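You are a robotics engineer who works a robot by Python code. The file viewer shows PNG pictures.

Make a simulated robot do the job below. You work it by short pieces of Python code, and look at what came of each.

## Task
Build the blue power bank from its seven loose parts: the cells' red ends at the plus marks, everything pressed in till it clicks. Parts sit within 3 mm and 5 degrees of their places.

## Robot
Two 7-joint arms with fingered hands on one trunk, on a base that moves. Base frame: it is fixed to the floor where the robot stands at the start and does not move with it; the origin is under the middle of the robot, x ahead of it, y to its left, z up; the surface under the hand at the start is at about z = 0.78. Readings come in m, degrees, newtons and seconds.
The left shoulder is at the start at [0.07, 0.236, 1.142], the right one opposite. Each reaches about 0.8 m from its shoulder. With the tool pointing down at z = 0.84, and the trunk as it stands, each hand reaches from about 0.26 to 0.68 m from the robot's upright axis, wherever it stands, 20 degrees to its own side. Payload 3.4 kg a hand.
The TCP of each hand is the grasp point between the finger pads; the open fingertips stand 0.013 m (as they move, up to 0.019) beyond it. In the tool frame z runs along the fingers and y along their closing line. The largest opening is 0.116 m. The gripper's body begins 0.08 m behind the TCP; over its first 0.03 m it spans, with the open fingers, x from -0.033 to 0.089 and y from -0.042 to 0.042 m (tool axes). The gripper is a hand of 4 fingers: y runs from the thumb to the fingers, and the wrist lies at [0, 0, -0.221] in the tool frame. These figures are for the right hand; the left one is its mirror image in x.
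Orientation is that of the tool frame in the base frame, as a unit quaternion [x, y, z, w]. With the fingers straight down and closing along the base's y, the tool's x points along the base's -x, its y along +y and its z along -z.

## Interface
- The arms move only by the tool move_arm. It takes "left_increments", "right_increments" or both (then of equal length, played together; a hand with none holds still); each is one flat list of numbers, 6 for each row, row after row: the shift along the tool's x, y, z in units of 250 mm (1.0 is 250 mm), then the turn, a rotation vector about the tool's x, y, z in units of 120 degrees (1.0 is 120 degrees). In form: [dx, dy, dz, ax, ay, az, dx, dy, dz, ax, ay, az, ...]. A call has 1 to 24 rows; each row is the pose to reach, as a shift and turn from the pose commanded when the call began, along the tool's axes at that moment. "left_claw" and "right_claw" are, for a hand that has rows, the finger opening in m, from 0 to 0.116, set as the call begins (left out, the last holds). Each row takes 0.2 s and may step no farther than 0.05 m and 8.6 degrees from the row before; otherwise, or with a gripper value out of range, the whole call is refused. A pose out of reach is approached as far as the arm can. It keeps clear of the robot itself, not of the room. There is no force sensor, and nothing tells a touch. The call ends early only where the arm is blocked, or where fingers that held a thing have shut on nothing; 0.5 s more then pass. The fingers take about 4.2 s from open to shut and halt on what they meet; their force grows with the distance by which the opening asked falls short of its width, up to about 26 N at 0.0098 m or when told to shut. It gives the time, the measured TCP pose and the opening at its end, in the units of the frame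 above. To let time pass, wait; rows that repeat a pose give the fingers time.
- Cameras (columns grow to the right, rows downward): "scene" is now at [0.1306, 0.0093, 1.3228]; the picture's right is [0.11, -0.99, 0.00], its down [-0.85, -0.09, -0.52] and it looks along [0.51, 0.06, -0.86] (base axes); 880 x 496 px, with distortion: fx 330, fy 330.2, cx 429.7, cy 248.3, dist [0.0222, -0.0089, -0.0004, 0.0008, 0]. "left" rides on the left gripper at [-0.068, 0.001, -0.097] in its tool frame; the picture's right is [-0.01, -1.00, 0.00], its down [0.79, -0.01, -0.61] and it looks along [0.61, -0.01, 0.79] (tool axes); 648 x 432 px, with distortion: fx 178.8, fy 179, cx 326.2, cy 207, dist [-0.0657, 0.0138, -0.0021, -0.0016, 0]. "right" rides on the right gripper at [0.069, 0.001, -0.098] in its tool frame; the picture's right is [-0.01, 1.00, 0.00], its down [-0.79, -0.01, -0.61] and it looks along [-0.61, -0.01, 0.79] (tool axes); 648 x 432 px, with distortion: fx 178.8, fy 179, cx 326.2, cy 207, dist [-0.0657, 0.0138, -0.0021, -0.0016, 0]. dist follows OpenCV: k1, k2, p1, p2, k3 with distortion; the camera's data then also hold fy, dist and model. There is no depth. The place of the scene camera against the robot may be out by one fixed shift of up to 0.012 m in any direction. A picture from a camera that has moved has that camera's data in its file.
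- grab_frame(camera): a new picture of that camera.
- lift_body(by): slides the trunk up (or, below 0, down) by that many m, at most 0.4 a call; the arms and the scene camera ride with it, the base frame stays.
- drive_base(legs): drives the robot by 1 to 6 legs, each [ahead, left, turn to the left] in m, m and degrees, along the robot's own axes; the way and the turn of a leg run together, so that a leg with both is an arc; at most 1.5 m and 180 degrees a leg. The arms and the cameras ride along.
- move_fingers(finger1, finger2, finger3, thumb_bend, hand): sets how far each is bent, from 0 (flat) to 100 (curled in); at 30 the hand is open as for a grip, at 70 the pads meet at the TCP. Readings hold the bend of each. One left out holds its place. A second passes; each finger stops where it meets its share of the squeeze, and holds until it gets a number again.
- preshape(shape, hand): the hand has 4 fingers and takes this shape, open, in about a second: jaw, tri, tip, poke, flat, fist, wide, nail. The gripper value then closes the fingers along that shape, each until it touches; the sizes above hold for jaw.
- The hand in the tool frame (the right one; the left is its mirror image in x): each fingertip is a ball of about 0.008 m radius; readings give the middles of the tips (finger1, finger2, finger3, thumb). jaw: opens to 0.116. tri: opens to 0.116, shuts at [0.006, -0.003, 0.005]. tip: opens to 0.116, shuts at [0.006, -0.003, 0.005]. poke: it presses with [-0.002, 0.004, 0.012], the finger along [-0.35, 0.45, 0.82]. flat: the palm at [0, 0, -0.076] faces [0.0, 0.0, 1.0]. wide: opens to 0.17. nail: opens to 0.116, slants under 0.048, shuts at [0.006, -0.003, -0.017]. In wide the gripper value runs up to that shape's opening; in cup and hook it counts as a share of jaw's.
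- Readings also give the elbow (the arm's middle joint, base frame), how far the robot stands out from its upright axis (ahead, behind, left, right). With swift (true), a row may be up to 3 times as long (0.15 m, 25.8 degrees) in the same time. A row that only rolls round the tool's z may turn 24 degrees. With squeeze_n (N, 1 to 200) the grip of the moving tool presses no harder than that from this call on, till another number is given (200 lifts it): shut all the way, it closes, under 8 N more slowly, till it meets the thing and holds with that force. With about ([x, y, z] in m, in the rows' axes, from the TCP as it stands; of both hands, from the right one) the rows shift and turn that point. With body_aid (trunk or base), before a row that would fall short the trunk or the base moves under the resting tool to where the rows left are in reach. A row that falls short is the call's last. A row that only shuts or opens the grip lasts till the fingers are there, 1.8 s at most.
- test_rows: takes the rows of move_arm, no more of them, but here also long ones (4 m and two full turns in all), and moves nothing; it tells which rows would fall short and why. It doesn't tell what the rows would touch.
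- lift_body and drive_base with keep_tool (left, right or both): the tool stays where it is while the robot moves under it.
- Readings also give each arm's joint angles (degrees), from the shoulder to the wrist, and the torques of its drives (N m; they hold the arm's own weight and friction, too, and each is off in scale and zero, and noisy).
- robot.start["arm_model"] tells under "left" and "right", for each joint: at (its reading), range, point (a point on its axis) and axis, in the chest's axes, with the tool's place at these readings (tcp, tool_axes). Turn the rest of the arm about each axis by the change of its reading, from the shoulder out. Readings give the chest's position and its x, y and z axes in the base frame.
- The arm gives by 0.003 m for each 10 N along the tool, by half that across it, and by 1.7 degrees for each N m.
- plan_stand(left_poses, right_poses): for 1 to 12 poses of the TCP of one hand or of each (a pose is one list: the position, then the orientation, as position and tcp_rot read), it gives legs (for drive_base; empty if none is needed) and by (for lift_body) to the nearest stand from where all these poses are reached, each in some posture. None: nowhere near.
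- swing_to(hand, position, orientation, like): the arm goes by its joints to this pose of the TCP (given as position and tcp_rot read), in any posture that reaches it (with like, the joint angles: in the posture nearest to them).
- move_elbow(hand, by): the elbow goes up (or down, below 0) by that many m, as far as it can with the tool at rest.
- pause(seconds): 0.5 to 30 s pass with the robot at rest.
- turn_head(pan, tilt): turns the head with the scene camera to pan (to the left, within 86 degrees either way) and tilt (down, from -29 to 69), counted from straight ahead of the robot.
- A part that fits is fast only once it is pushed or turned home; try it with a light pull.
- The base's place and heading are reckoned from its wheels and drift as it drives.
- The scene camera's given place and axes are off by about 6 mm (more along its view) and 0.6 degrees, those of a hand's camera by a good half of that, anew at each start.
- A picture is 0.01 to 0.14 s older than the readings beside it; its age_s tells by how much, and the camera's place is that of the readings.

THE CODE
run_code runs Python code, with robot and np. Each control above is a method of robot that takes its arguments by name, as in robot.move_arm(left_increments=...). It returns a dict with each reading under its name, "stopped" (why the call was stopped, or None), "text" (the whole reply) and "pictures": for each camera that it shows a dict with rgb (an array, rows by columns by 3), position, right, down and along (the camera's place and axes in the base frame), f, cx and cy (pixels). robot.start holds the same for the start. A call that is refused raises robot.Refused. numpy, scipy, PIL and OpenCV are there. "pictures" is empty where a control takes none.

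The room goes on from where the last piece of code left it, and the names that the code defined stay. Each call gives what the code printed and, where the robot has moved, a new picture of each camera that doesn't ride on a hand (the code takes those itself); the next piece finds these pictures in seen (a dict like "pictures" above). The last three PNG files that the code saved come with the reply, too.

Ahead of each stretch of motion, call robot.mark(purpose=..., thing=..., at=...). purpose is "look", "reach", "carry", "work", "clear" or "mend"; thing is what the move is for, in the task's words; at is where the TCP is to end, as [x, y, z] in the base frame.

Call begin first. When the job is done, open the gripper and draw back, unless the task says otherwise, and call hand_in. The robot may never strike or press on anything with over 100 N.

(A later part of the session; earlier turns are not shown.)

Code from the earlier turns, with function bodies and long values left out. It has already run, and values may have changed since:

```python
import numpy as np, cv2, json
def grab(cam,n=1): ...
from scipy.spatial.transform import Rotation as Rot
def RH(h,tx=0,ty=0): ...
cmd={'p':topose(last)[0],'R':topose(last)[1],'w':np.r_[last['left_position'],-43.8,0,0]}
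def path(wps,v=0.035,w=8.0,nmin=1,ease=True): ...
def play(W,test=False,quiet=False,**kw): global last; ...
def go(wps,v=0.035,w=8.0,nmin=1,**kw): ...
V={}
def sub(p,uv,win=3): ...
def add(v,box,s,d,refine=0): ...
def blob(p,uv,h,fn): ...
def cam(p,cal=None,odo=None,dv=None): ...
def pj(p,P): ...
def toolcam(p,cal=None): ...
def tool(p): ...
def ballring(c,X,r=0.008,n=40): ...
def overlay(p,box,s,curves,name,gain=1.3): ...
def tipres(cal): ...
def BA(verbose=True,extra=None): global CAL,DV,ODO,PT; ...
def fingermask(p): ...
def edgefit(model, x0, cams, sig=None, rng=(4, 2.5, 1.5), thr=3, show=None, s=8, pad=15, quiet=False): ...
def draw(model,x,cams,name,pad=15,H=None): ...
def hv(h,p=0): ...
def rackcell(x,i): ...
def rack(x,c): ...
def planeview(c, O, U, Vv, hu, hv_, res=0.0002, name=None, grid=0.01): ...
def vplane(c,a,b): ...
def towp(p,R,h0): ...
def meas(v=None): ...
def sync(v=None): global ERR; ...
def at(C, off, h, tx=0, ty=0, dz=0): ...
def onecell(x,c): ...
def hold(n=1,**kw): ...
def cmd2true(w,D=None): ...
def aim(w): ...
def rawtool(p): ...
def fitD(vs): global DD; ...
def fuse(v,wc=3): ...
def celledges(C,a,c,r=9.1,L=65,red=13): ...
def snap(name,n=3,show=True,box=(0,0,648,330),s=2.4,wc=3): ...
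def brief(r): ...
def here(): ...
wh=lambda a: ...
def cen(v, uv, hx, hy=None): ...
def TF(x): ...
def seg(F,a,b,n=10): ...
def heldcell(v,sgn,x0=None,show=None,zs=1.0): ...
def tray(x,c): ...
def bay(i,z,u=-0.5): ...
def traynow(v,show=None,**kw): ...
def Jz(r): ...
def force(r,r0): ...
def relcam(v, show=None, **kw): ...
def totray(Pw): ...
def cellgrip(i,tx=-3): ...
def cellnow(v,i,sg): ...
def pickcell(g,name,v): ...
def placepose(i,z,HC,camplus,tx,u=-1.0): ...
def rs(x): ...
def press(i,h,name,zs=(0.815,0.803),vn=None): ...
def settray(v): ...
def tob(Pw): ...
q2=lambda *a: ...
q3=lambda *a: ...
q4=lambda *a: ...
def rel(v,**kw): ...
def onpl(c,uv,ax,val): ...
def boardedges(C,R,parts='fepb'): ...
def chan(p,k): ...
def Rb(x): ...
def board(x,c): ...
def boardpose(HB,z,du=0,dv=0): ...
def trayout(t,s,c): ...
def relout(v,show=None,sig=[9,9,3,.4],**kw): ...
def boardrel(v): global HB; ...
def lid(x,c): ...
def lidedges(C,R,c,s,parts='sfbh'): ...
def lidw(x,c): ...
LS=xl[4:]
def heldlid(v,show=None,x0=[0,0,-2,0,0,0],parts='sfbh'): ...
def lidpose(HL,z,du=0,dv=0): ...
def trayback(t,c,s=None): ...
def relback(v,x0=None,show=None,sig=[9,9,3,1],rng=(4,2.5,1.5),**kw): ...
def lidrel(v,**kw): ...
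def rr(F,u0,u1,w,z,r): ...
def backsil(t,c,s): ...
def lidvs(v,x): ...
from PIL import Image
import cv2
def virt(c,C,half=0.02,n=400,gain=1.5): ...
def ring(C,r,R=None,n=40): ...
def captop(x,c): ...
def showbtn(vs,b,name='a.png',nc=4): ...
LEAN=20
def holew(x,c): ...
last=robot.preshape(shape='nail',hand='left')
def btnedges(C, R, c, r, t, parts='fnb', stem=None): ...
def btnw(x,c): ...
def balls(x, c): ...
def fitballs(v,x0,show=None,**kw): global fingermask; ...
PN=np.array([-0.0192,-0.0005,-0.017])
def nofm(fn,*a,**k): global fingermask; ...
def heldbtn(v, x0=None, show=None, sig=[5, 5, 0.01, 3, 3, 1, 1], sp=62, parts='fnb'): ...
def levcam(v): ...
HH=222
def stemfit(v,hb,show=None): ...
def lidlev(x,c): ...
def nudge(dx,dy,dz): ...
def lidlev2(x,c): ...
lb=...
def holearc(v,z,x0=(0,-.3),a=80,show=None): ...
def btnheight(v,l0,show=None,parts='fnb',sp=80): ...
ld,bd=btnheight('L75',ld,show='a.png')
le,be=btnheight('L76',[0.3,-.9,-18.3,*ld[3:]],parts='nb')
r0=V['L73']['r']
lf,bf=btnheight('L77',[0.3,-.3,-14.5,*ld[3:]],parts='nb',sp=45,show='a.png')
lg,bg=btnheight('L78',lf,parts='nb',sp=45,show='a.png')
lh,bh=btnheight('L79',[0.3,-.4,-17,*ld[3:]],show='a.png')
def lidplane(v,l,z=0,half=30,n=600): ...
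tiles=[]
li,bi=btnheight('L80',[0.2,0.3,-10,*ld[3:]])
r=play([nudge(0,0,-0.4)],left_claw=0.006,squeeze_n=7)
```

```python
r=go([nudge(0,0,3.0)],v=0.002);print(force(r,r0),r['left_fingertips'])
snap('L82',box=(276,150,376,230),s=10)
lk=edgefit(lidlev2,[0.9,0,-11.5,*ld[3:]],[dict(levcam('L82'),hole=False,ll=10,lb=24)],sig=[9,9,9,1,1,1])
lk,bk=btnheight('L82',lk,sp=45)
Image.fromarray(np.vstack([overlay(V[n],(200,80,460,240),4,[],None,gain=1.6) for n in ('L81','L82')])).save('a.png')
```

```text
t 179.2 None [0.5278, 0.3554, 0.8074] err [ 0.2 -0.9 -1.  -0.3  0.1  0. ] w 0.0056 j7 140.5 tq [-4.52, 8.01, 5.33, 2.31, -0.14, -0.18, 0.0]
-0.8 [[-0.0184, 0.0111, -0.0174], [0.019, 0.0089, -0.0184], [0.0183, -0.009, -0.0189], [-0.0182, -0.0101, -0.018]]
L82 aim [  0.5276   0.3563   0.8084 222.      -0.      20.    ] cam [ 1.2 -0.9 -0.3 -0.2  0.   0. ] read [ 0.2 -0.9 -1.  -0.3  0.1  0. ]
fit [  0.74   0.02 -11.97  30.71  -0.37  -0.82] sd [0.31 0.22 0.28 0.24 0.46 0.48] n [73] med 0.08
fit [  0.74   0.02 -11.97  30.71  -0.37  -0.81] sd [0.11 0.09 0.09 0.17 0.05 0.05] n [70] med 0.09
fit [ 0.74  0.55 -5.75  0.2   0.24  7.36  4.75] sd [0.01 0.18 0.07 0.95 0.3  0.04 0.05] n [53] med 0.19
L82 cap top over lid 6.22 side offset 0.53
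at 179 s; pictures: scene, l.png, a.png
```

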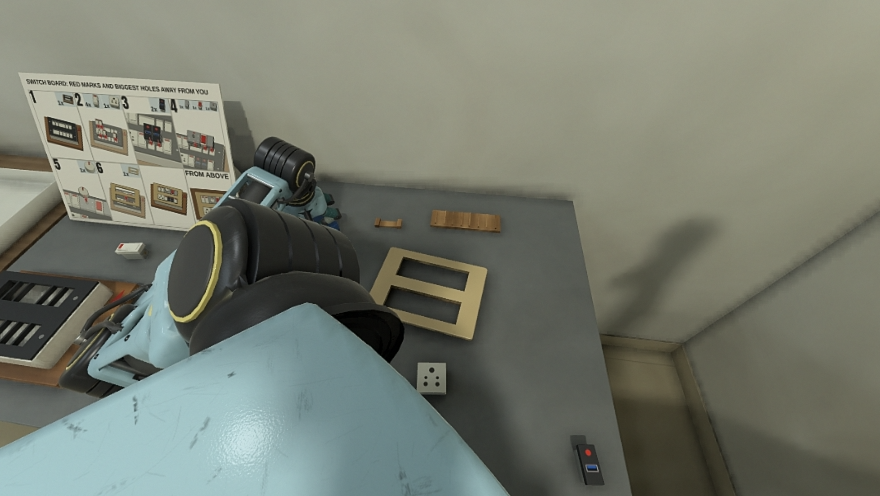

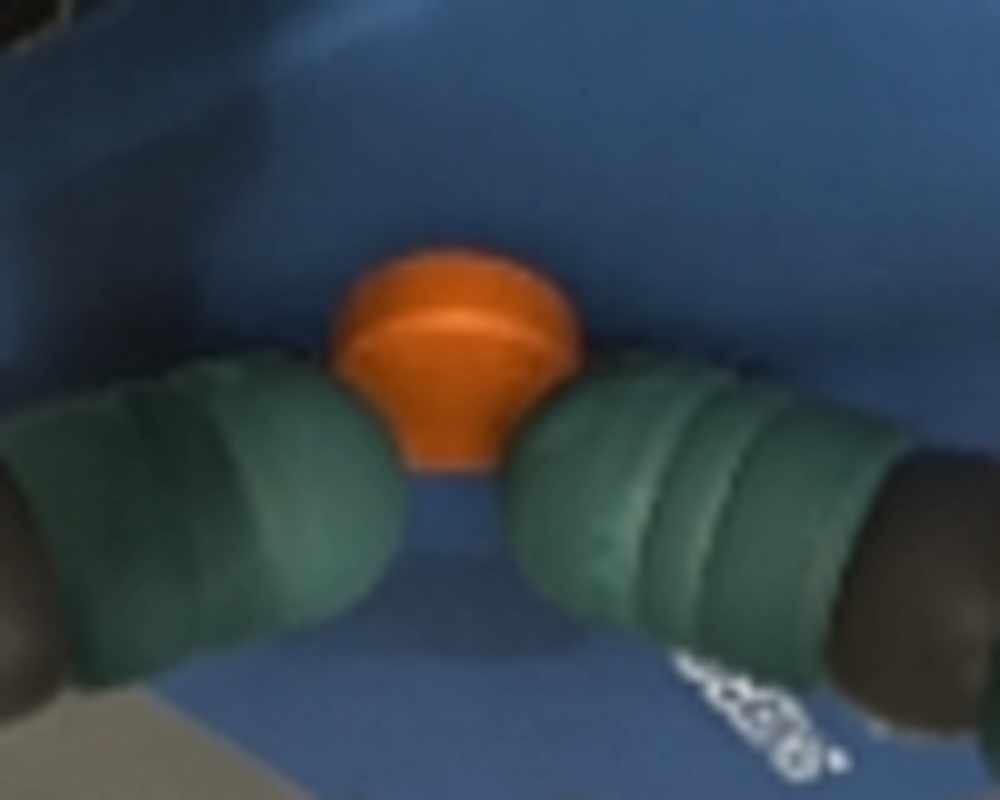

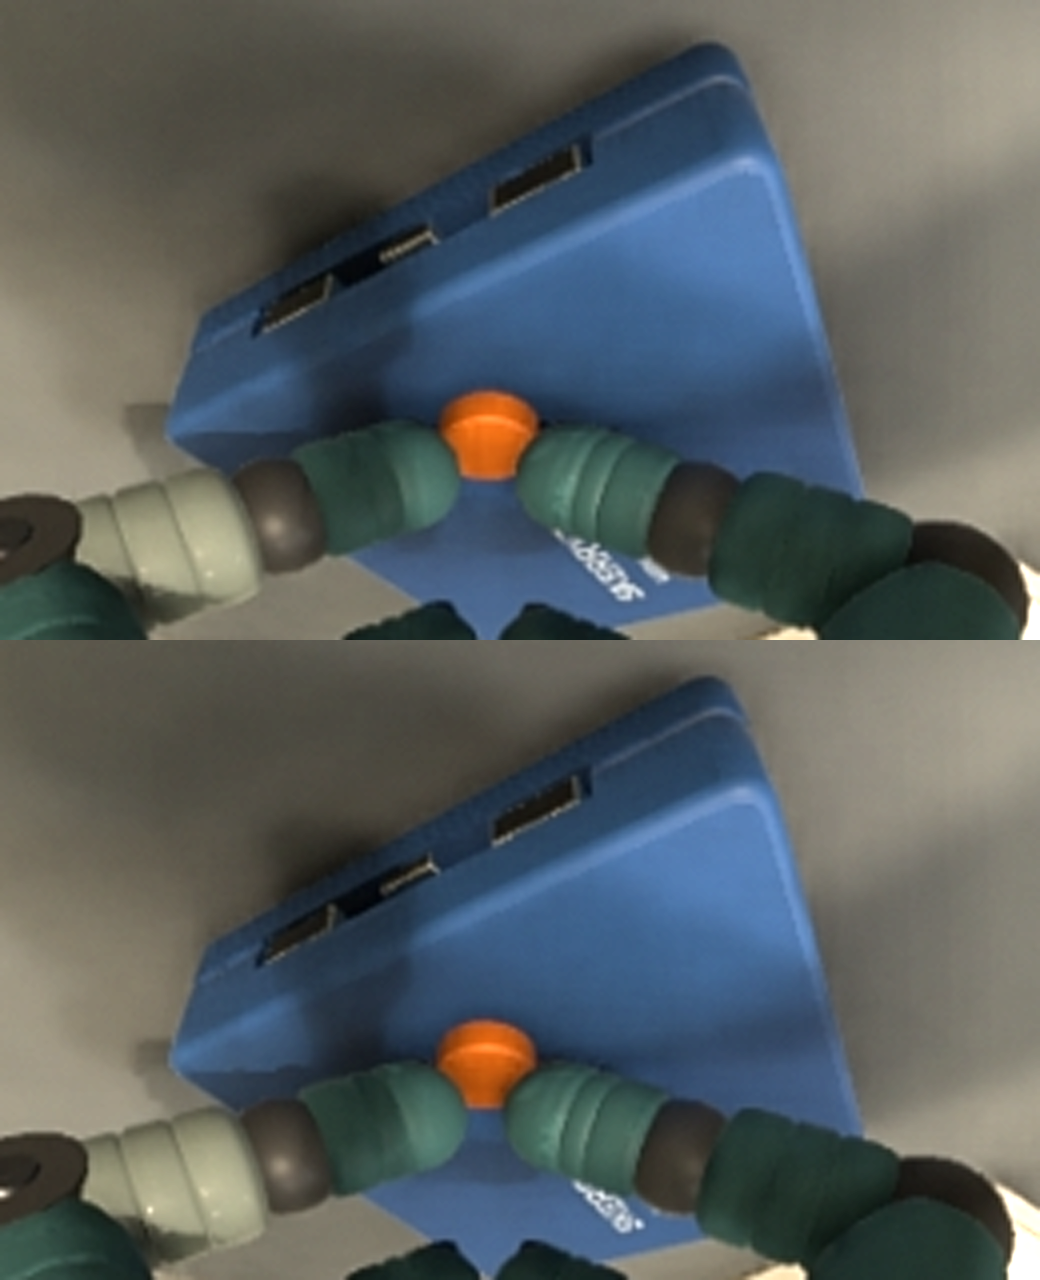

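```python
for v,b in (('L76',be),('L77',bf),('L78',bg),('L79',bh),('L82',bk)):
    print(v,end=' ');heldbtn(v,x0=b,sig=[.01,3,3,3,30,.02,.05],sp=70,parts='nb')
p_,R_=cmd2true(cmd['w']);P0=p_+R_.apply(PN)
Hnow=P0+Rot.from_euler('z',HH,degrees=True).apply(lk[:3])/1000;print(Hnow)
PS=np.array([-0.019,-0.0003,-0.017])
robot.mark(purpose='work',thing='button',at=list(map(float,at(Hnow,PS,HH,0,0,dz=0.013)[:3])))
W=path([aim(at(Hnow,PS,HH,0,17,dz=0.017)),aim(at(Hnow,PS,HH,0,8,dz=0.020)),aim(at(Hnow,PS,HH,0,0,dz=0.018))],v=0.005,w=5)
play(W,test=True)
r=play(W,left_claw=0.0);r0=r;print(r['left_fingertips'],r['left_joint angles'])
snap('L83',box=(226,90,426,230),s=6)
```

```text
L76 fit [  0.37  -0.81 -11.74  -0.24   4.09   7.35   4.74] sd [0.01 0.09 0.12 1.59 1.48 0.02 0.05] n [38] med 0.11
L77 fit [-0.59 -0.43 -7.94 -0.91  8.02  7.35  4.74] sd [0.01 0.09 0.11 1.6  1.45 0.02 0.05] n [39] med 0.1
L78 fit [-0.5  -0.5  -7.62 -1.39  9.04  7.35  4.74] sd [0.01 0.09 0.1  1.62 1.42 0.02 0.05] n [38] med 0.1
L79 fit [  0.19   0.17 -11.    -0.33   3.24   7.34   4.76] sd [0.01 0.08 0.11 1.31 1.38 0.02 0.05] n [40] med 0.09
L82 fit [ 0.74  0.39 -5.48 -1.02  6.35  7.36  4.74] sd [0.01 0.09 0.11 1.55 1.41 0.02 0.05] n [39] med 0.11
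[0.509  0.3402 0.8059]
every row is in reach
left fingertips at the last pose, as now bent (base frame): [[0.517, 0.331, 0.825], [0.543, 0.358, 0.826], [0.531, 0.371, 0.826], [0.502, 0.347, 0.825]]
t 180.9 None [0.5229, 0.3516, 0.8072] err [-0.4 -1.   0.3 -0.1 -0.  -0.3] w 0.0039 j7 134.9 tq [-3.05, 11.2, 5.69, 1.99, 0.08, 0.11, -0.03]
[[-0.0185, 0.0105, -0.0169], [0.0188, 0.0082, -0.019], [0.0187, -0.0081, -0.0184], [-0.0182, -0.0101, -0.018]] [-45.8, 31.4, 68.1, 104.2, -124.8, 102.3, 134.9]
L83 aim [  0.5233   0.3526   0.8069 222.       0.      -0.    ] cam [-0.3 -0.9 -0.2 -0.2 -0.1 -0.1] read [-0.4 -1.   0.3 -0.1 -0.  -0.3]
at 181 s; pictures: scene, l.png
```

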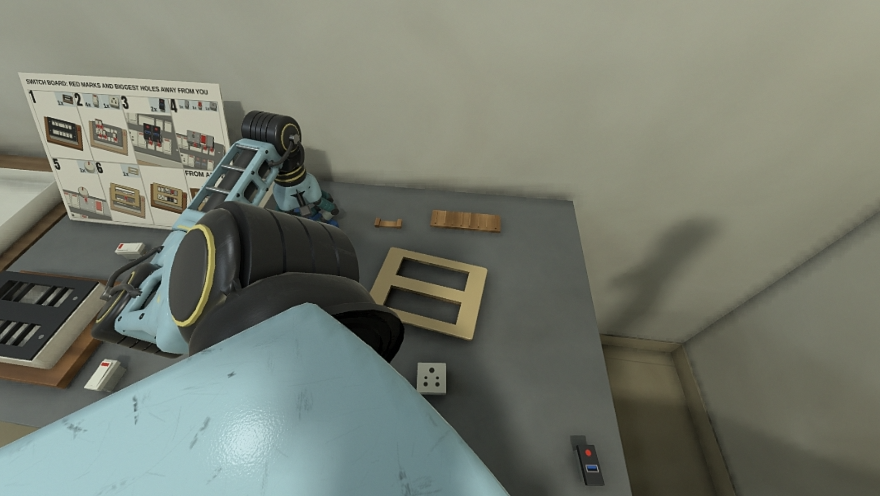

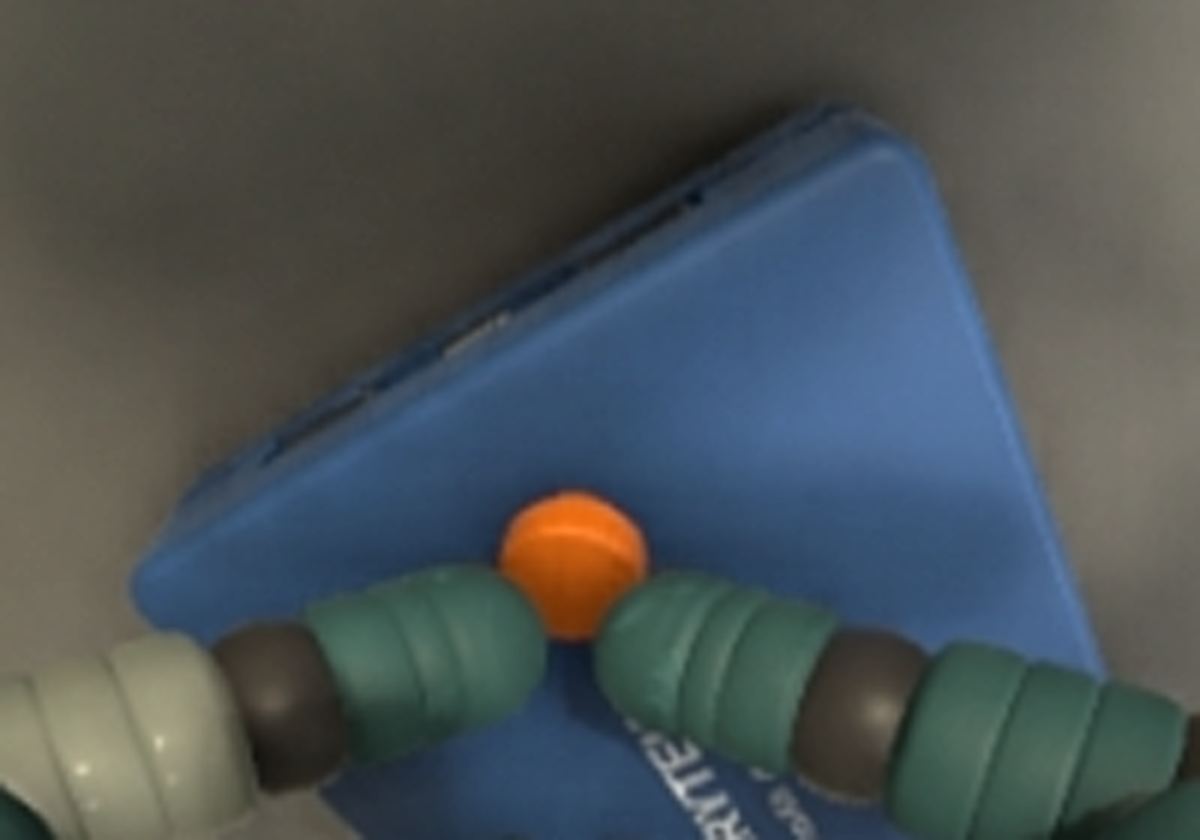

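```python
def levcam(v):
    RL=RH(0,0,LEAN if V[v]['cmd'][5]>10 else 0)
    c=toolcam(V[v]);c.update(position=RL.apply(c['position']-PN),**{k:RL.apply(c[k]) for k in('right','down','along')});return c
def lidlev3(x,c):
    hl,hw,H,uh=LS;rf=2.0;rc=5.5;R=Rot.from_euler('xy',x[4:6],degrees=True)*Rot.from_euler('z',x[3],degrees=True);C=x[:3]/1000-R.apply([uh/1000,0,0])
    F=lambda q:C+R.apply(np.array(q,float))/1000;D=lambda d:R.apply(np.array(d,float));o=R.inv().apply(c['position']-C)*1000
    def sil(ax,k,half):
        d=np.array([k*(half-rf)-o[ax],-rf-o[2]]);n=np.array([-d[1],d[0]])/np.linalg.norm(d);n*=np.sign(n[0]*k);return k*(half-rf)+rf*n[0],-rf+rf*n[1]
    E=[]
    y,z=sil(1,1,hw);E.append((seg(F,(hl-5,y,z),(hl-9,y,z),8),D((0,-1,0)),'R',-1))
    E.append((seg(F,(-hl+6,y,z),(-hl+40,y,z),20),D((0,-1,0)),'R',-1))
    y,z=sil(1,-1,hw);E.append((seg(F,(hl-8,y,z),(-20,y,z),30),D((0,1,0)),'b',1))
    E.append((seg(F,(hl,-40,-24),(hl,40,-24),30),D((-1,0,0)),'b',1))
    cc=np.array([hl-rc,hw-rc]);d=cc-o[:2];n=np.array([-d[1],d[0]])/np.linalg.norm(d);n*=np.sign(n[0]);q=cc+rc*n
    E.append((seg(F,(*q,-3),(*q,-15),12),D((-n[0],-n[1],0)),'R',-1))
    return E
def btnh3(v,l0,show=None,parts='nb',sp=70):
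    l=edgefit(lidlev3,[*l0[:4],-0.3,-0.84],[levcam(v)],sig=[9,9,9,.5,.05,.05],show=show)
    b=heldbtn(v,x0=[l[0],l[1],l[2]+5.5,0,0,7.35,4.8],sig=[.01,3,3,1,.3,.05,.05],sp=sp,parts=parts,show='b.png' if show else None)
    print(v,'cap top over lid',round(b[2]-l[2],2),'side offset',round(b[1]-l[1],2));return l,b
lm,bm=btnh3('L83',[0,0,-18,30.5],parts='fnb')
try: r=play([nudge(0,0,-0.5)],left_claw=0.0,squeeze_n=200)
except RuntimeError: pass
print(last['left_fingertips'])
snap('L84',box=(226,90,426,230),s=6)
ln,bn=btnh3('L84',lm,show='a.png')
```

```text
fit [ -0.75   0.76 -19.95  30.73  -0.3   -0.83] sd [0.07 0.06 0.18 0.11 0.05 0.05] n [83] med 0.13
fit [ -0.75   0.67 -14.6   -0.01  -0.     7.43   4.82] sd [0.01 0.14 0.21 0.97 0.3  0.05 0.05] n [36] med 0.24
L83 cap top over lid 5.34 side offset -0.1
t 181.6 None [0.523, 0.3515, 0.8069] err [-0.3 -1.1  0.5 -0.1  0.1 -0.2] w 0.0028 j7 134.9 tq [-3.16, 10.85, 4.95, 1.62, 0.08, -0.02, -0.03]
[[-0.0185, 0.0105, -0.0169], [0.0194, 0.0053, -0.0193], [0.0187, -0.0051, -0.0197], [-0.0191, -0.0101, -0.0163]]
L84 aim [  0.5233   0.3526   0.8064 222.       0.      -0.    ] cam [-0.2 -1.1 -0.1 -0.1 -0.  -0.2] read [-0.3 -1.1  0.5 -0.1  0.1 -0.2]
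fit [ -0.83   0.59 -19.47  30.58  -0.31  -0.82] sd [0.07 0.06 0.18 0.11 0.05 0.05] n [84] med 0.2
fit [ -0.83   0.47 -14.86  -0.01  -0.09   7.37   4.81] sd [0.01 0.14 0.21 0.97 0.3  0.05 0.05] n [32] med 0.17
L84 cap top over lid 4.61 side offset -0.11
at 182 s; pictures: scene, l.png, a.png, b.png
```

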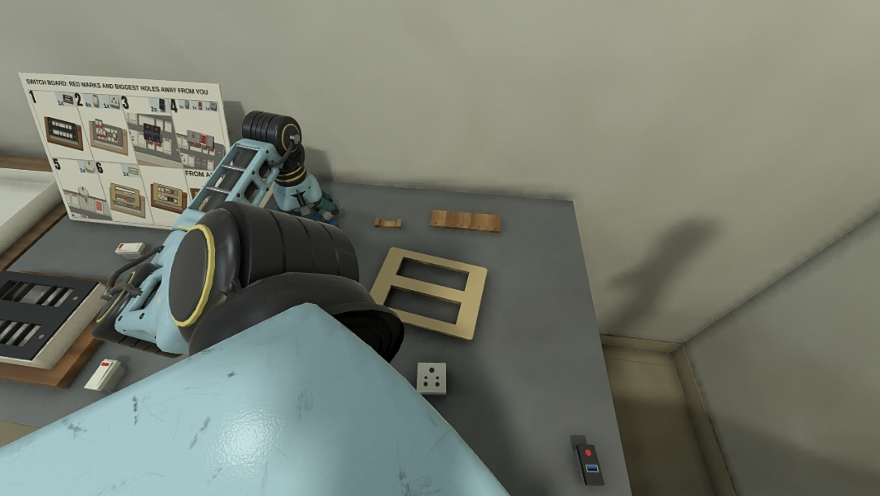

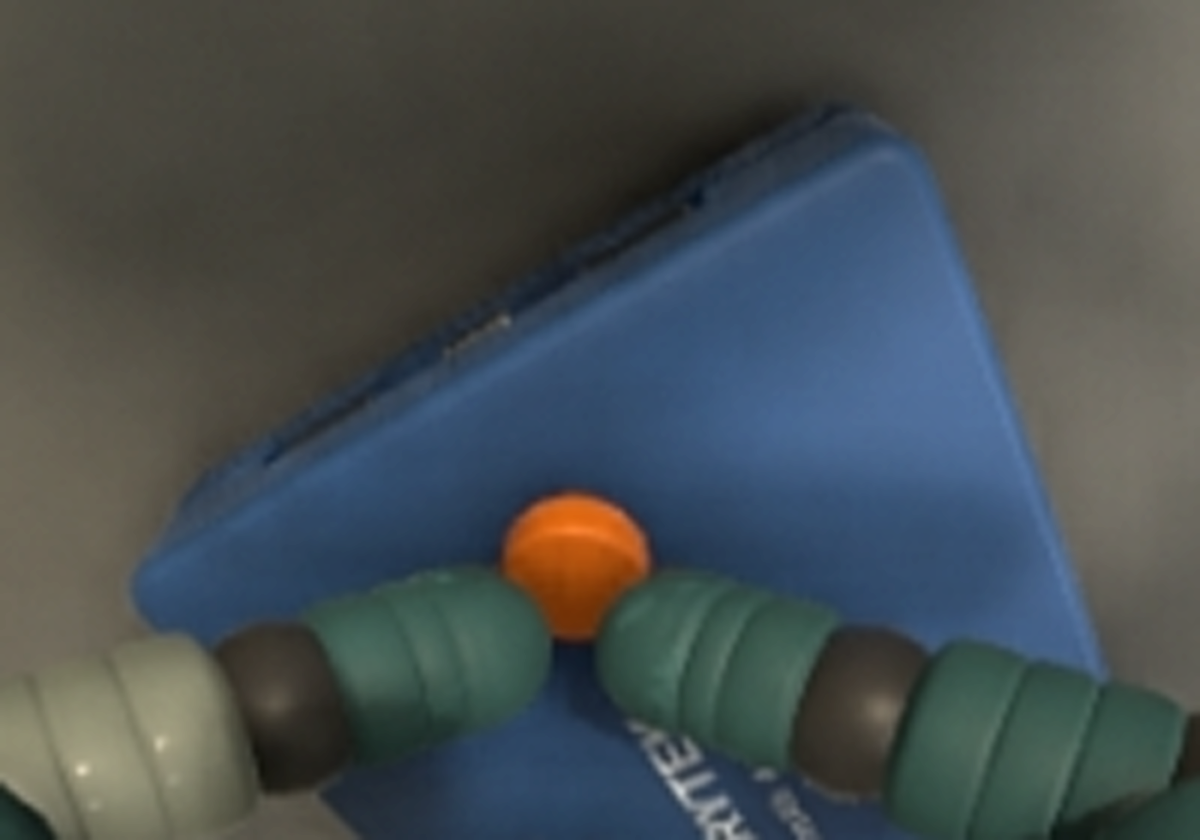

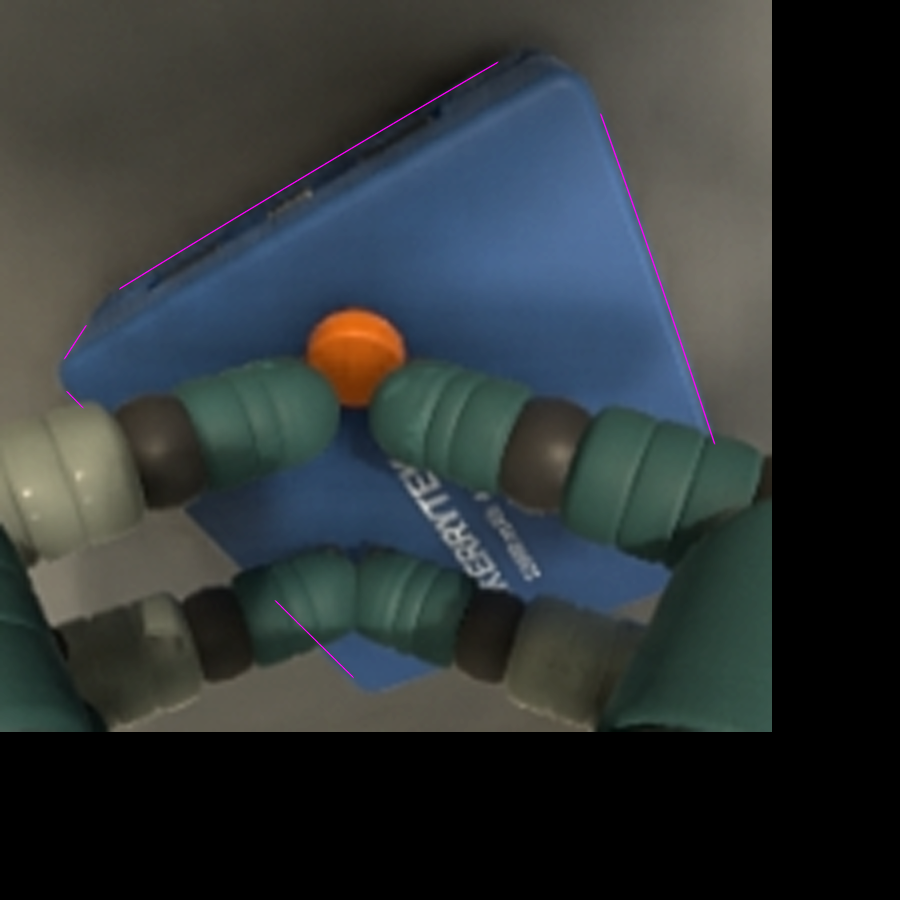

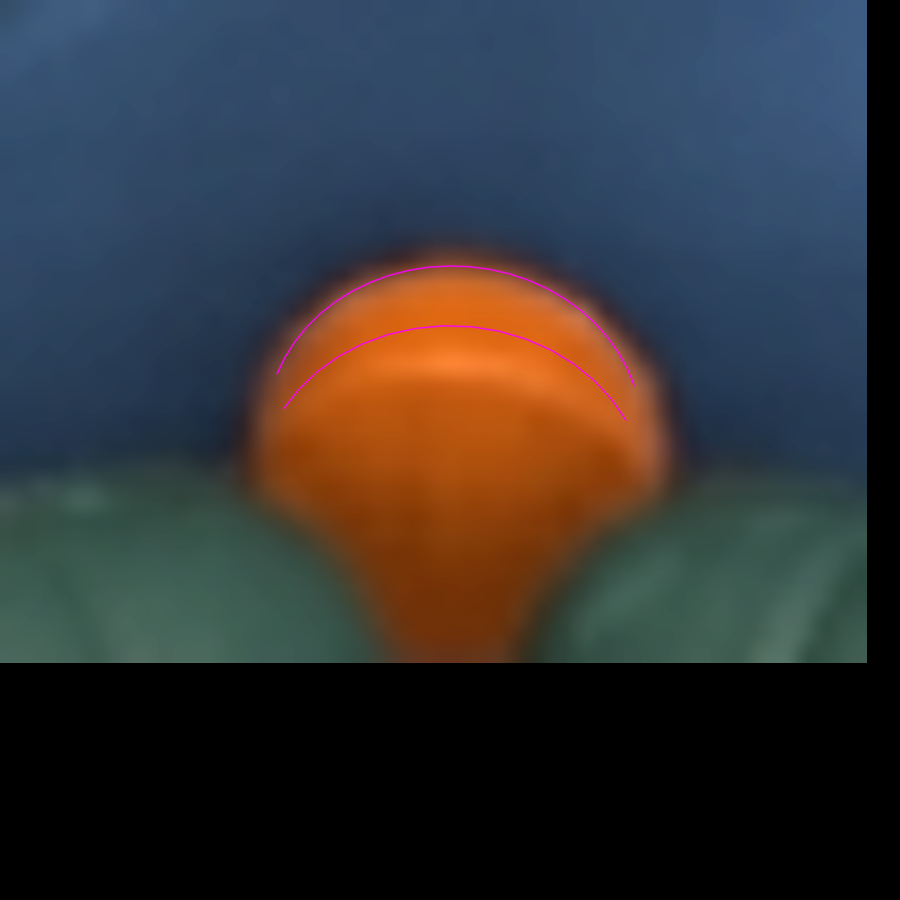

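```python
r=play([nudge(-0.2,0.3,0)],left_claw=0.010);print(r['left_fingertips'])
r=play([nudge(0,0.3,-0.3)],left_claw=0.0);print(r['left_fingertips']);r0=r
snap('L85',box=(226,90,426,230),s=6)
lo_,bo=btnh3('L85',ln,parts='b')
```

```text
t 182.8 None [0.5238, 0.3516, 0.8072] err [ 0.2 -1.   0.8 -0.1  0.1 -0.2] w 0.0098 j7 135.0 tq [-3.54, 10.65, 5.57, 2.03, -0.03, 0.01, -0.03]
[[-0.0192, 0.0135, -0.0171], [0.0187, 0.0114, -0.0179], [0.0187, -0.0121, -0.0168], [-0.0189, -0.0134, -0.0172]]
t 184.0 None [0.5238, 0.3515, 0.8072] err [-0.  -0.8  1.1 -0.1  0.1 -0.3] w 0.0017 j7 134.9 tq [-3.43, 10.07, 5.23, 2.06, 0.09, -0.04, -0.01]
[[-0.0186, 0.0093, -0.0173], [0.0188, 0.0041, -0.02], [0.0192, -0.0052, -0.0204], [-0.0189, -0.0104, -0.0166]]
L85 aim [  0.5238   0.3523   0.8061 222.       0.      -0.    ] cam [-0.4 -1.5  0.3 -0.1 -0.  -0.2] read [-0.  -0.8  1.1 -0.1  0.1 -0.3]
fit [ -0.71   0.39 -19.25  30.79  -0.3   -0.83] sd [0.06 0.06 0.17 0.09 0.05 0.05] n [83] med 0.11
fit [ -0.71   0.49 -15.04  -0.01  -0.03   7.37   4.8 ] sd [0.01 0.18 0.23 1.   0.3  0.05 0.05] n [24] med 0.2
L85 cap top over lid 4.21 side offset 0.1
at 184 s; pictures: scene, l.png
```

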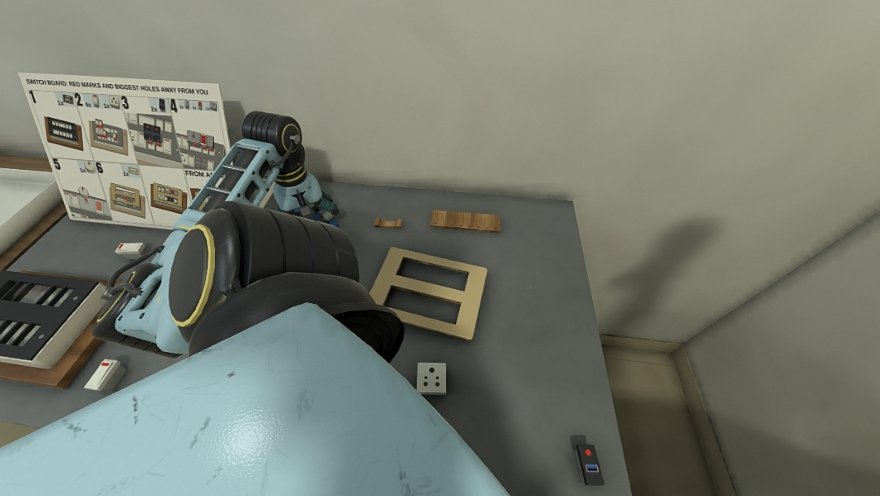

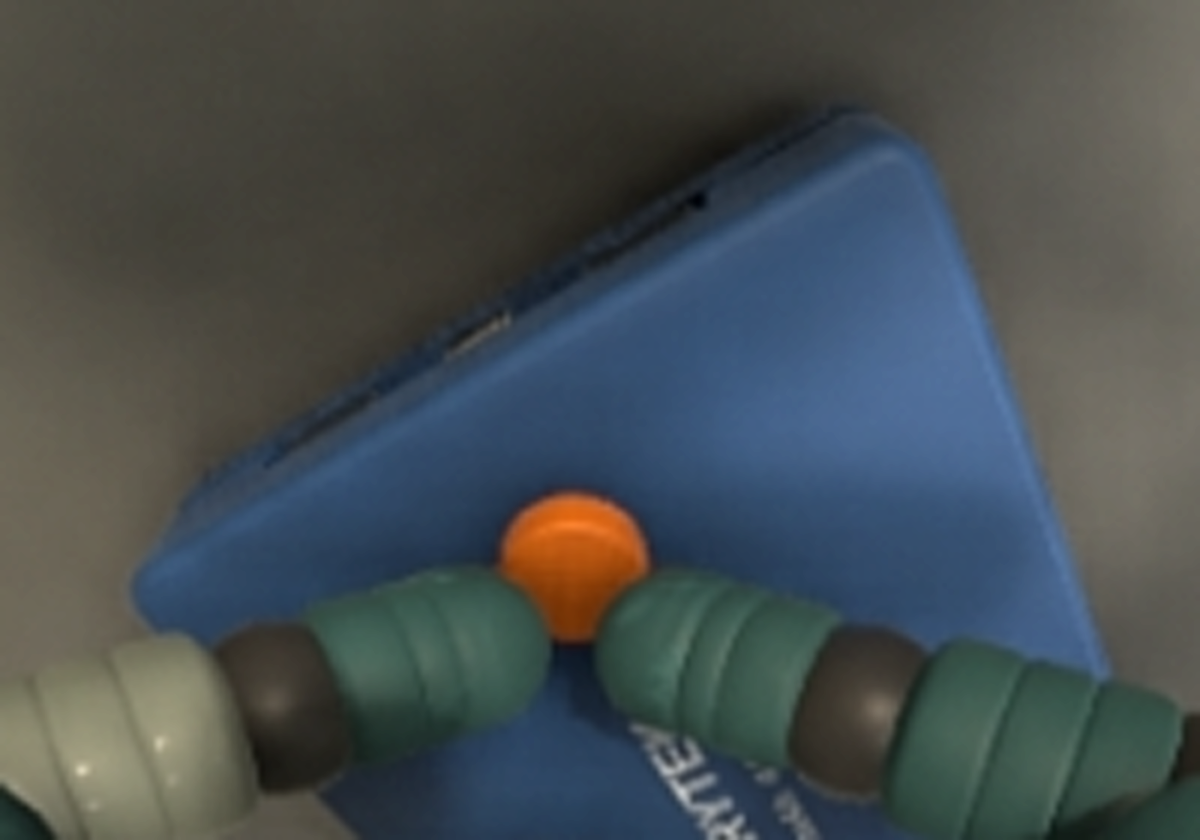

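```python
w=nudge(37.7,0.45,-3.5)
robot.mark(purpose='work',thing='button',at=list(map(float,cmd2true(w)[0]+[0,0,-0.005])))
r=go([nudge(15,0.2,-0.3),w],v=0.015);r0=r;print(r['left_fingertips'])
snap('L86',box=(226,130,426,270),s=6)
```

```text
t 185.3 None [0.4958, 0.3268, 0.8074] err [-0.3  0.   4.8 -0.1  0.1 -0.2] w 0.0022 j7 138.7 tq [-5.38, 4.59, 2.06, 1.17, 0.45, 0.38, 0.05]
[[-0.0186, 0.0093, -0.0173], [0.0188, 0.0041, -0.02], [0.0192, -0.0052, -0.0204], [-0.0189, -0.0104, -0.0166]]
L86 aim [  0.4961   0.3268   0.8026 222.       0.      -0.    ] cam [ 0.3 -1.4  2.2  0.   0.  -0.3] read [-0.3  0.   4.8 -0.1  0.1 -0.2]
at 185 s; pictures: scene, l.png
```

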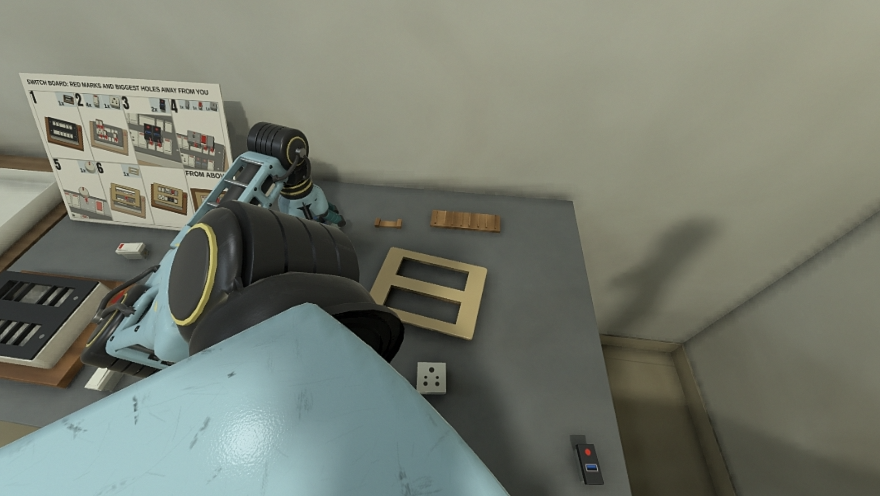

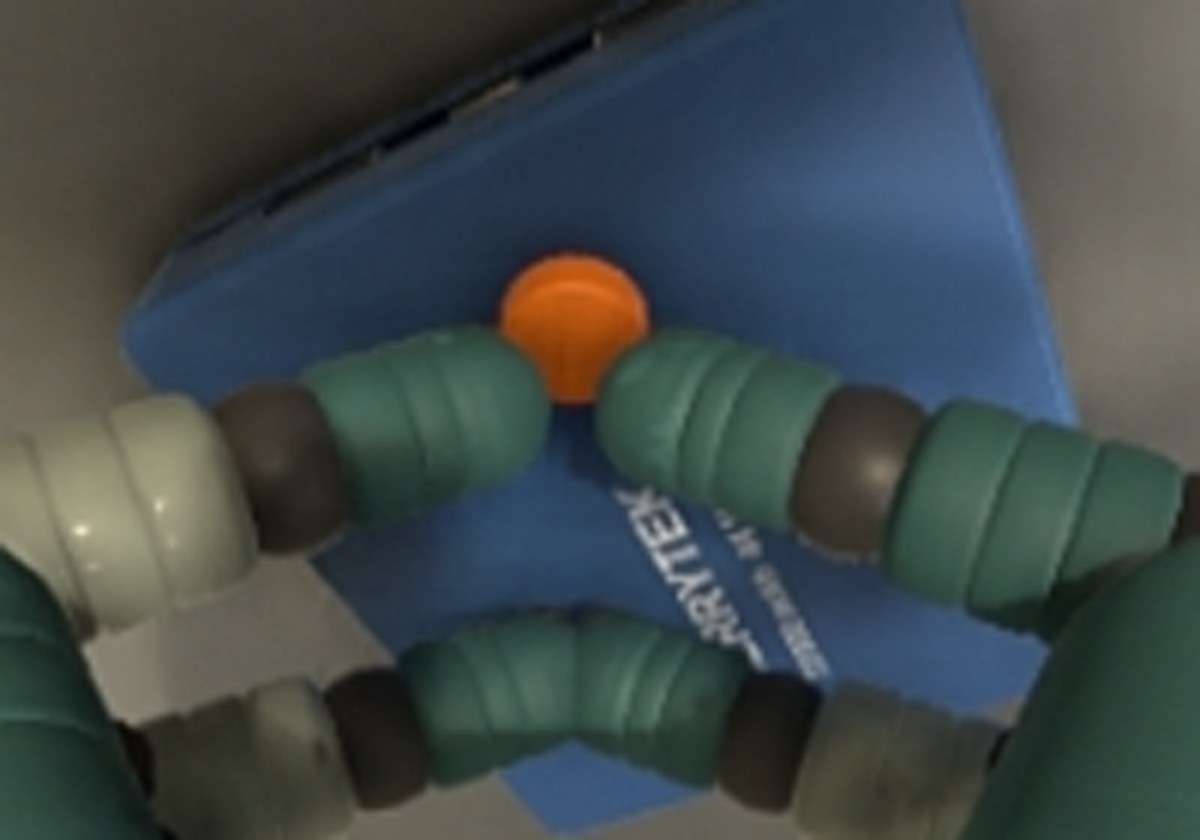

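```python
print(force(last,V['L83']['r']),force(V['L85']['r'],V['L83']['r']),force(V['L84']['r'],V['L83']['r']))
snap('L87',n=8,wc=0,show=False)
tiles=[]
for n in ['L82','L83','L84','L85','L86','L87']:
    t=overlay(V[n],(298,162,346,210),10,[],None,gain=1.0);t=np.clip(255*(t/255.)**0.7*1.15,0,255).astype(np.uint8);cv2.putText(t,n,(5,20),0,0.7,(255,255,255),2);tiles.append(t)
Image.fromarray(np.vstack([np.hstack(tiles[:3]),np.hstack(tiles[3:])])).save('a.png')
overlay(V['L87'],(0,0,648,330),2.4,[],'l.png')
Rr=grab('right',3);Image.fromarray(cv2.resize(Rr['rgb'],None,fx=2,fy=2)).save('b.png')
```

```text
17.9 2.5 2.1
L87 aim [  0.4961   0.3268   0.8026 222.       0.      -0.    ] cam [ 0.3 -1.4  2.2  0.   0.  -0.3] read [-0.3  0.   4.8 -0.1  0.1 -0.2]
at 185 s; pictures: a.png, l.png, b.png
```

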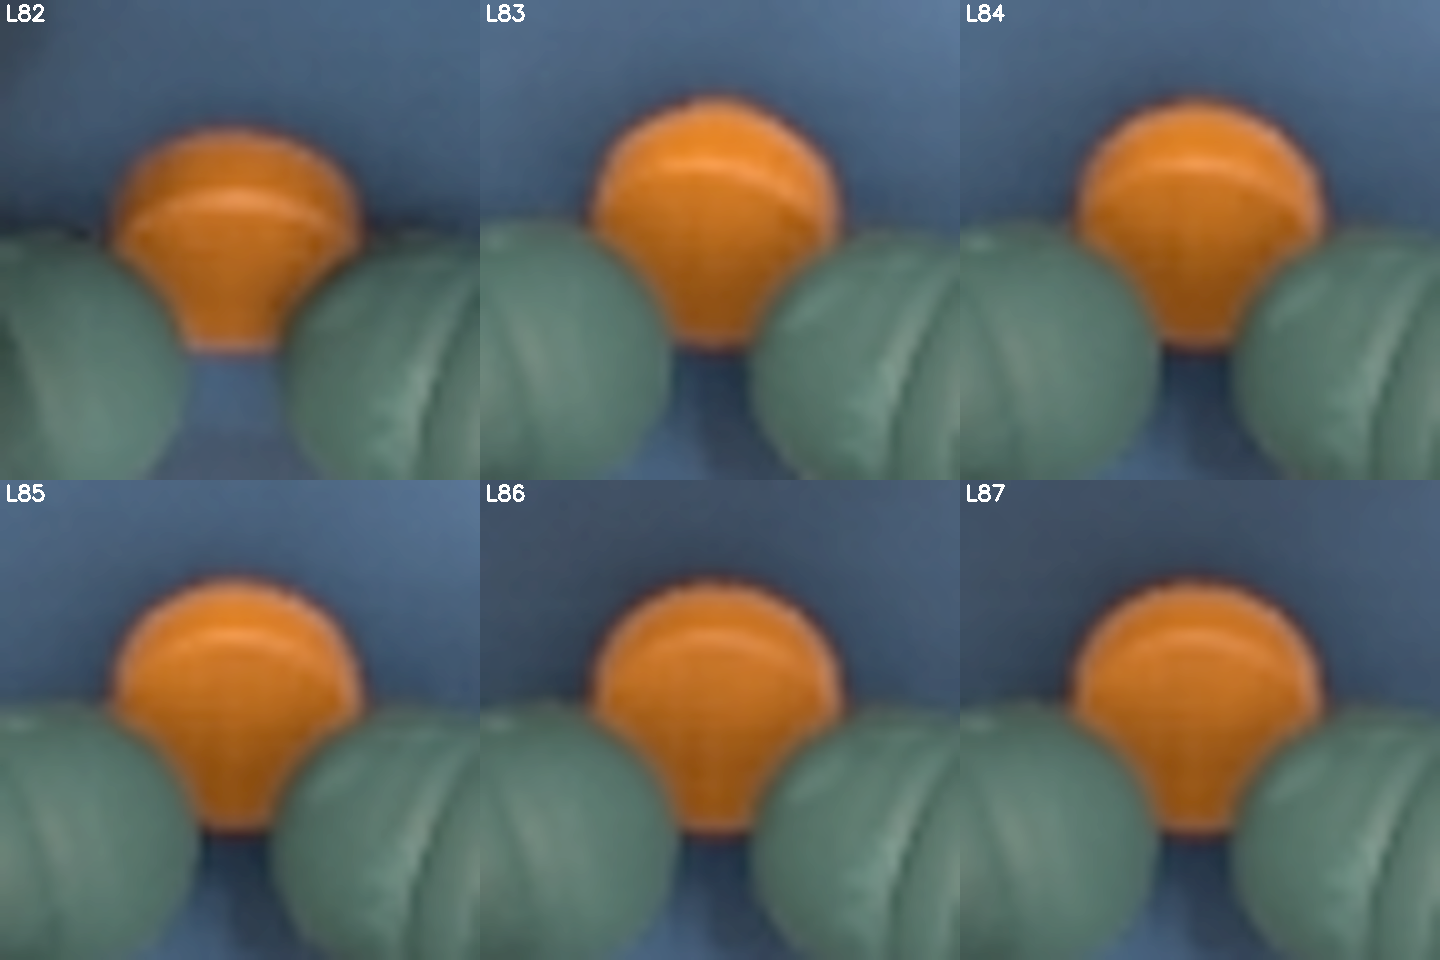

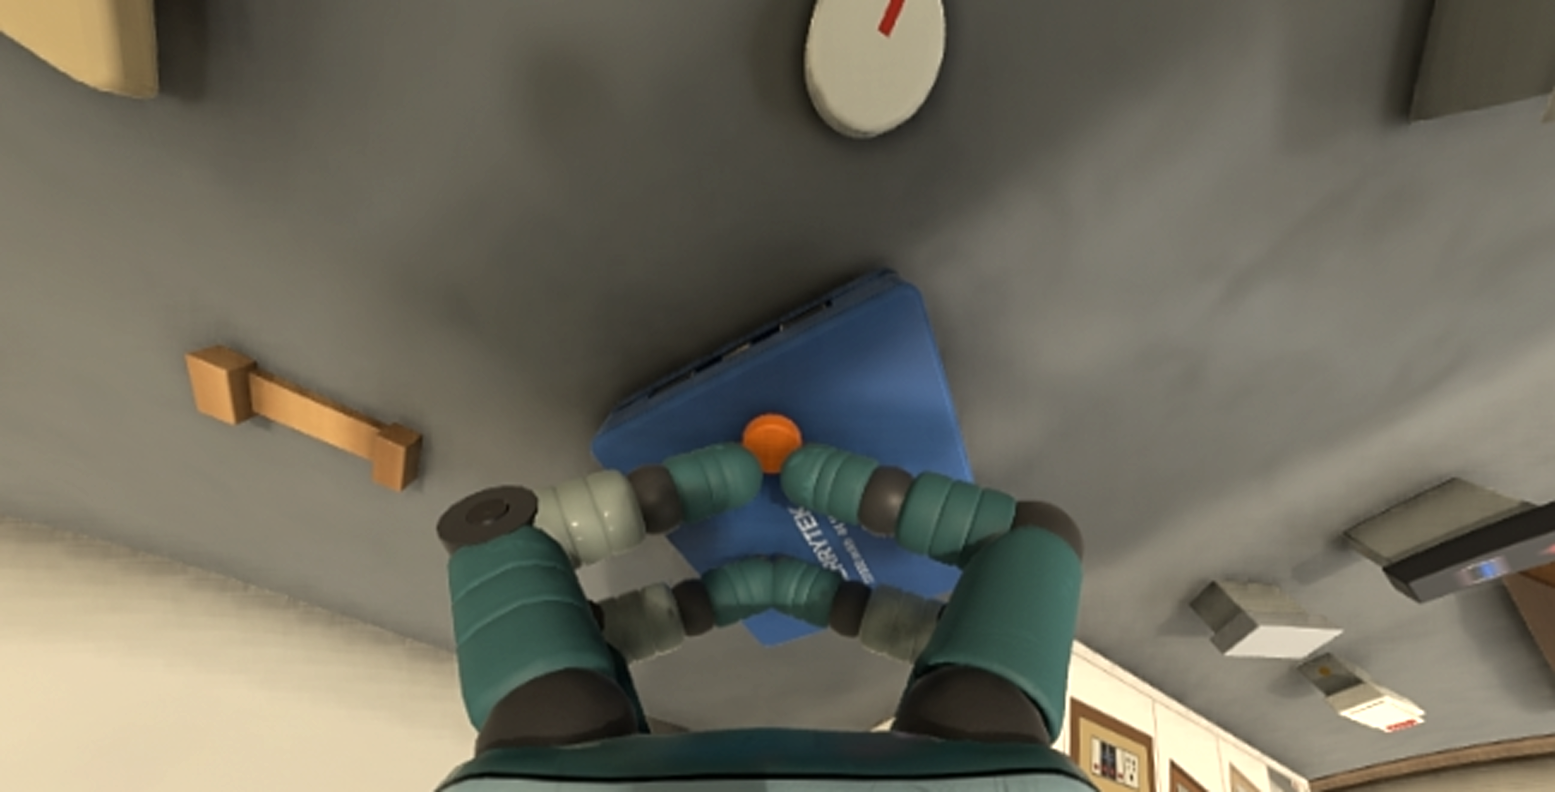

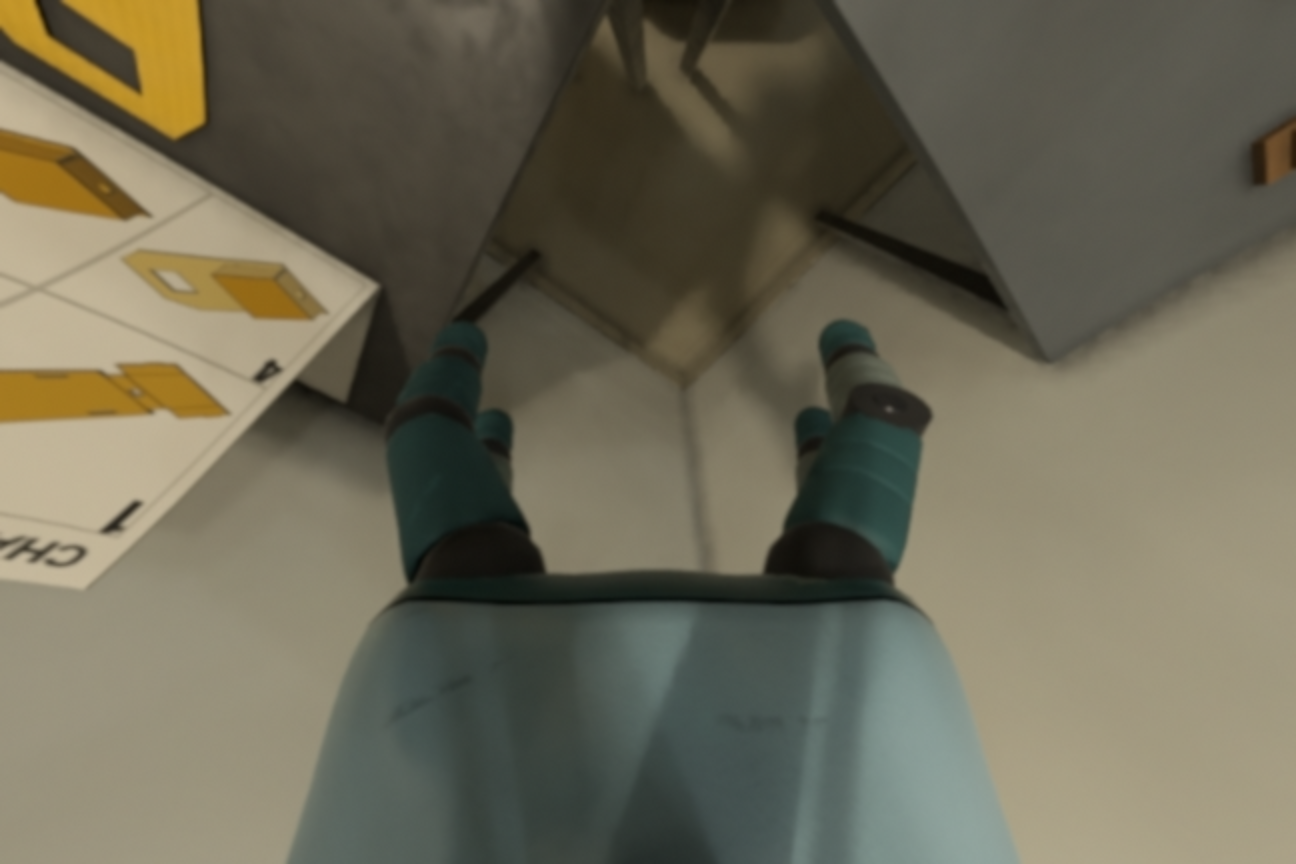

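```python
def lidlev4(x,c):
    hl,hw,H,uh=LS;rf=2.0;rc=5.5;R=Rot.from_euler('xy',x[4:6],degrees=True)*Rot.from_euler('z',x[3],degrees=True);C=x[:3]/1000-R.apply([uh/1000,0,0])
    F=lambda q:C+R.apply(np.array(q,float))/1000;D=lambda d:R.apply(np.array(d,float));o=R.inv().apply(c['position']-C)*1000
    def sil(ax,k,half):
        d=np.array([k*(half-rf)-o[ax],-rf-o[2]]);n=np.array([-d[1],d[0]])/np.linalg.norm(d);n*=np.sign(n[0]*k);return k*(half-rf)+rf*n[0],-rf+rf*n[1]
    E=[]
    y,z=sil(1,1,hw)
    for a,b in c.get('ls',((hl-5,hl-11),(2,-22),(-hl+12,-hl+5))): E.append((seg(F,(a,y,z),(b,y,z),14),D((0,-1,0)),'R',-1))
    y,z=sil(1,-1,hw);E.append((seg(F,(hl-8,y,z),(-15,y,z),30),D((0,1,0)),'b',1))
    xx,z=sil(0,-1,hl)
    for a,b in c.get('bs',((42,28),(-25,-36))): E.append((seg(F,(xx,a,z),(xx,b,z),12),D((1,0,0)),'R',-1))
    if c.get('front',1): E.append((seg(F,(hl,-40,-24),(hl,40,-24),20),D((-1,0,0)),'b',1))
    cc=np.array([hl-rc,hw-rc]);d=cc-o[:2];n=np.array([-d[1],d[0]])/np.linalg.norm(d);n*=np.sign(n[0]);q=cc+rc*n
    E.append((seg(F,(*q,-3),(*q,-15),12),D((-n[0],-n[1],0)),'R',-1))
    return E
lp=edgefit(lidlev4,[-0.7,0.4,-19,25,-.3,-.84],[levcam('L87')],sig=[9,9,9,5,.3,.3],rng=(6,4,2.5,1.5),show='a.png')
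lp2=edgefit(lidlev4,lp,[dict(levcam('L87'),front=0)],sig=[9,9,9,5,.3,.3])
def btnfull(v,x0,show=None,sig=[5,5,5,10,30]):
    def m(x,c):
        R=Rot.from_euler('xy',x[3:5],degrees=True)
        E=btnedges(x[:3]/1000,R,dict(c,sp=88),7.35,4.77,'b')+btnedges(x[:3]/1000,R,dict(c,sp=14),7.35,4.77,'f')
        return E
    return nofm(edgefit,m,x0,[levcam(v)],sig=sig,rng=(3,1.5,1),show=show)
for v in ('L83','L84','L85','L87'): bq=btnfull(v,[3.4,0.4,-7.7,0,0],show='b.png')
btnfull('L81',[.9,0,-3.5,0,0]);btnfull('L82',[.7,0.4,-5.7,0,0]);
```

```text
fit [ -1.11   0.7  -19.16  27.34  -0.31   0.59] sd [0.09 0.09 0.16 0.09 0.18 0.15] n [105] med 0.11
fit [ -1.85   0.22 -19.32  27.15   0.04   0.5 ] sd [0.14 0.11 0.14 0.11 0.17 0.15] n [89] med 0.09
fit [ 2.45  0.75 -8.24 -5.9  -6.71] sd [0.49 0.2  1.04 3.35 2.62] n [47] med 0.1
fit [ 2.46  0.48 -8.09 -5.19 -7.62] sd [0.47 0.17 0.98 3.02 2.2 ] n [47] med 0.09
fit [ 3.17  0.42 -6.89 -1.17 -5.84] sd [0.44 0.19 0.94 3.25 2.39] n [48] med 0.01
fit [ 3.13  0.39 -6.78 -0.47 -5.61] sd [0.44 0.19 0.94 3.19 2.39] n [48] med 0.02
fit [ 0.05 -0.02 -4.14  0.07  1.04] sd [0.87 0.11 0.76 1.92 1.36] n [48] med 0.05
fit [-0.59  0.43 -6.83 -0.61  1.19] sd [1.08 0.12 0.97 2.23 1.67] n [48] med 0.08
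at 185 s; pictures: a.png, b.png
```

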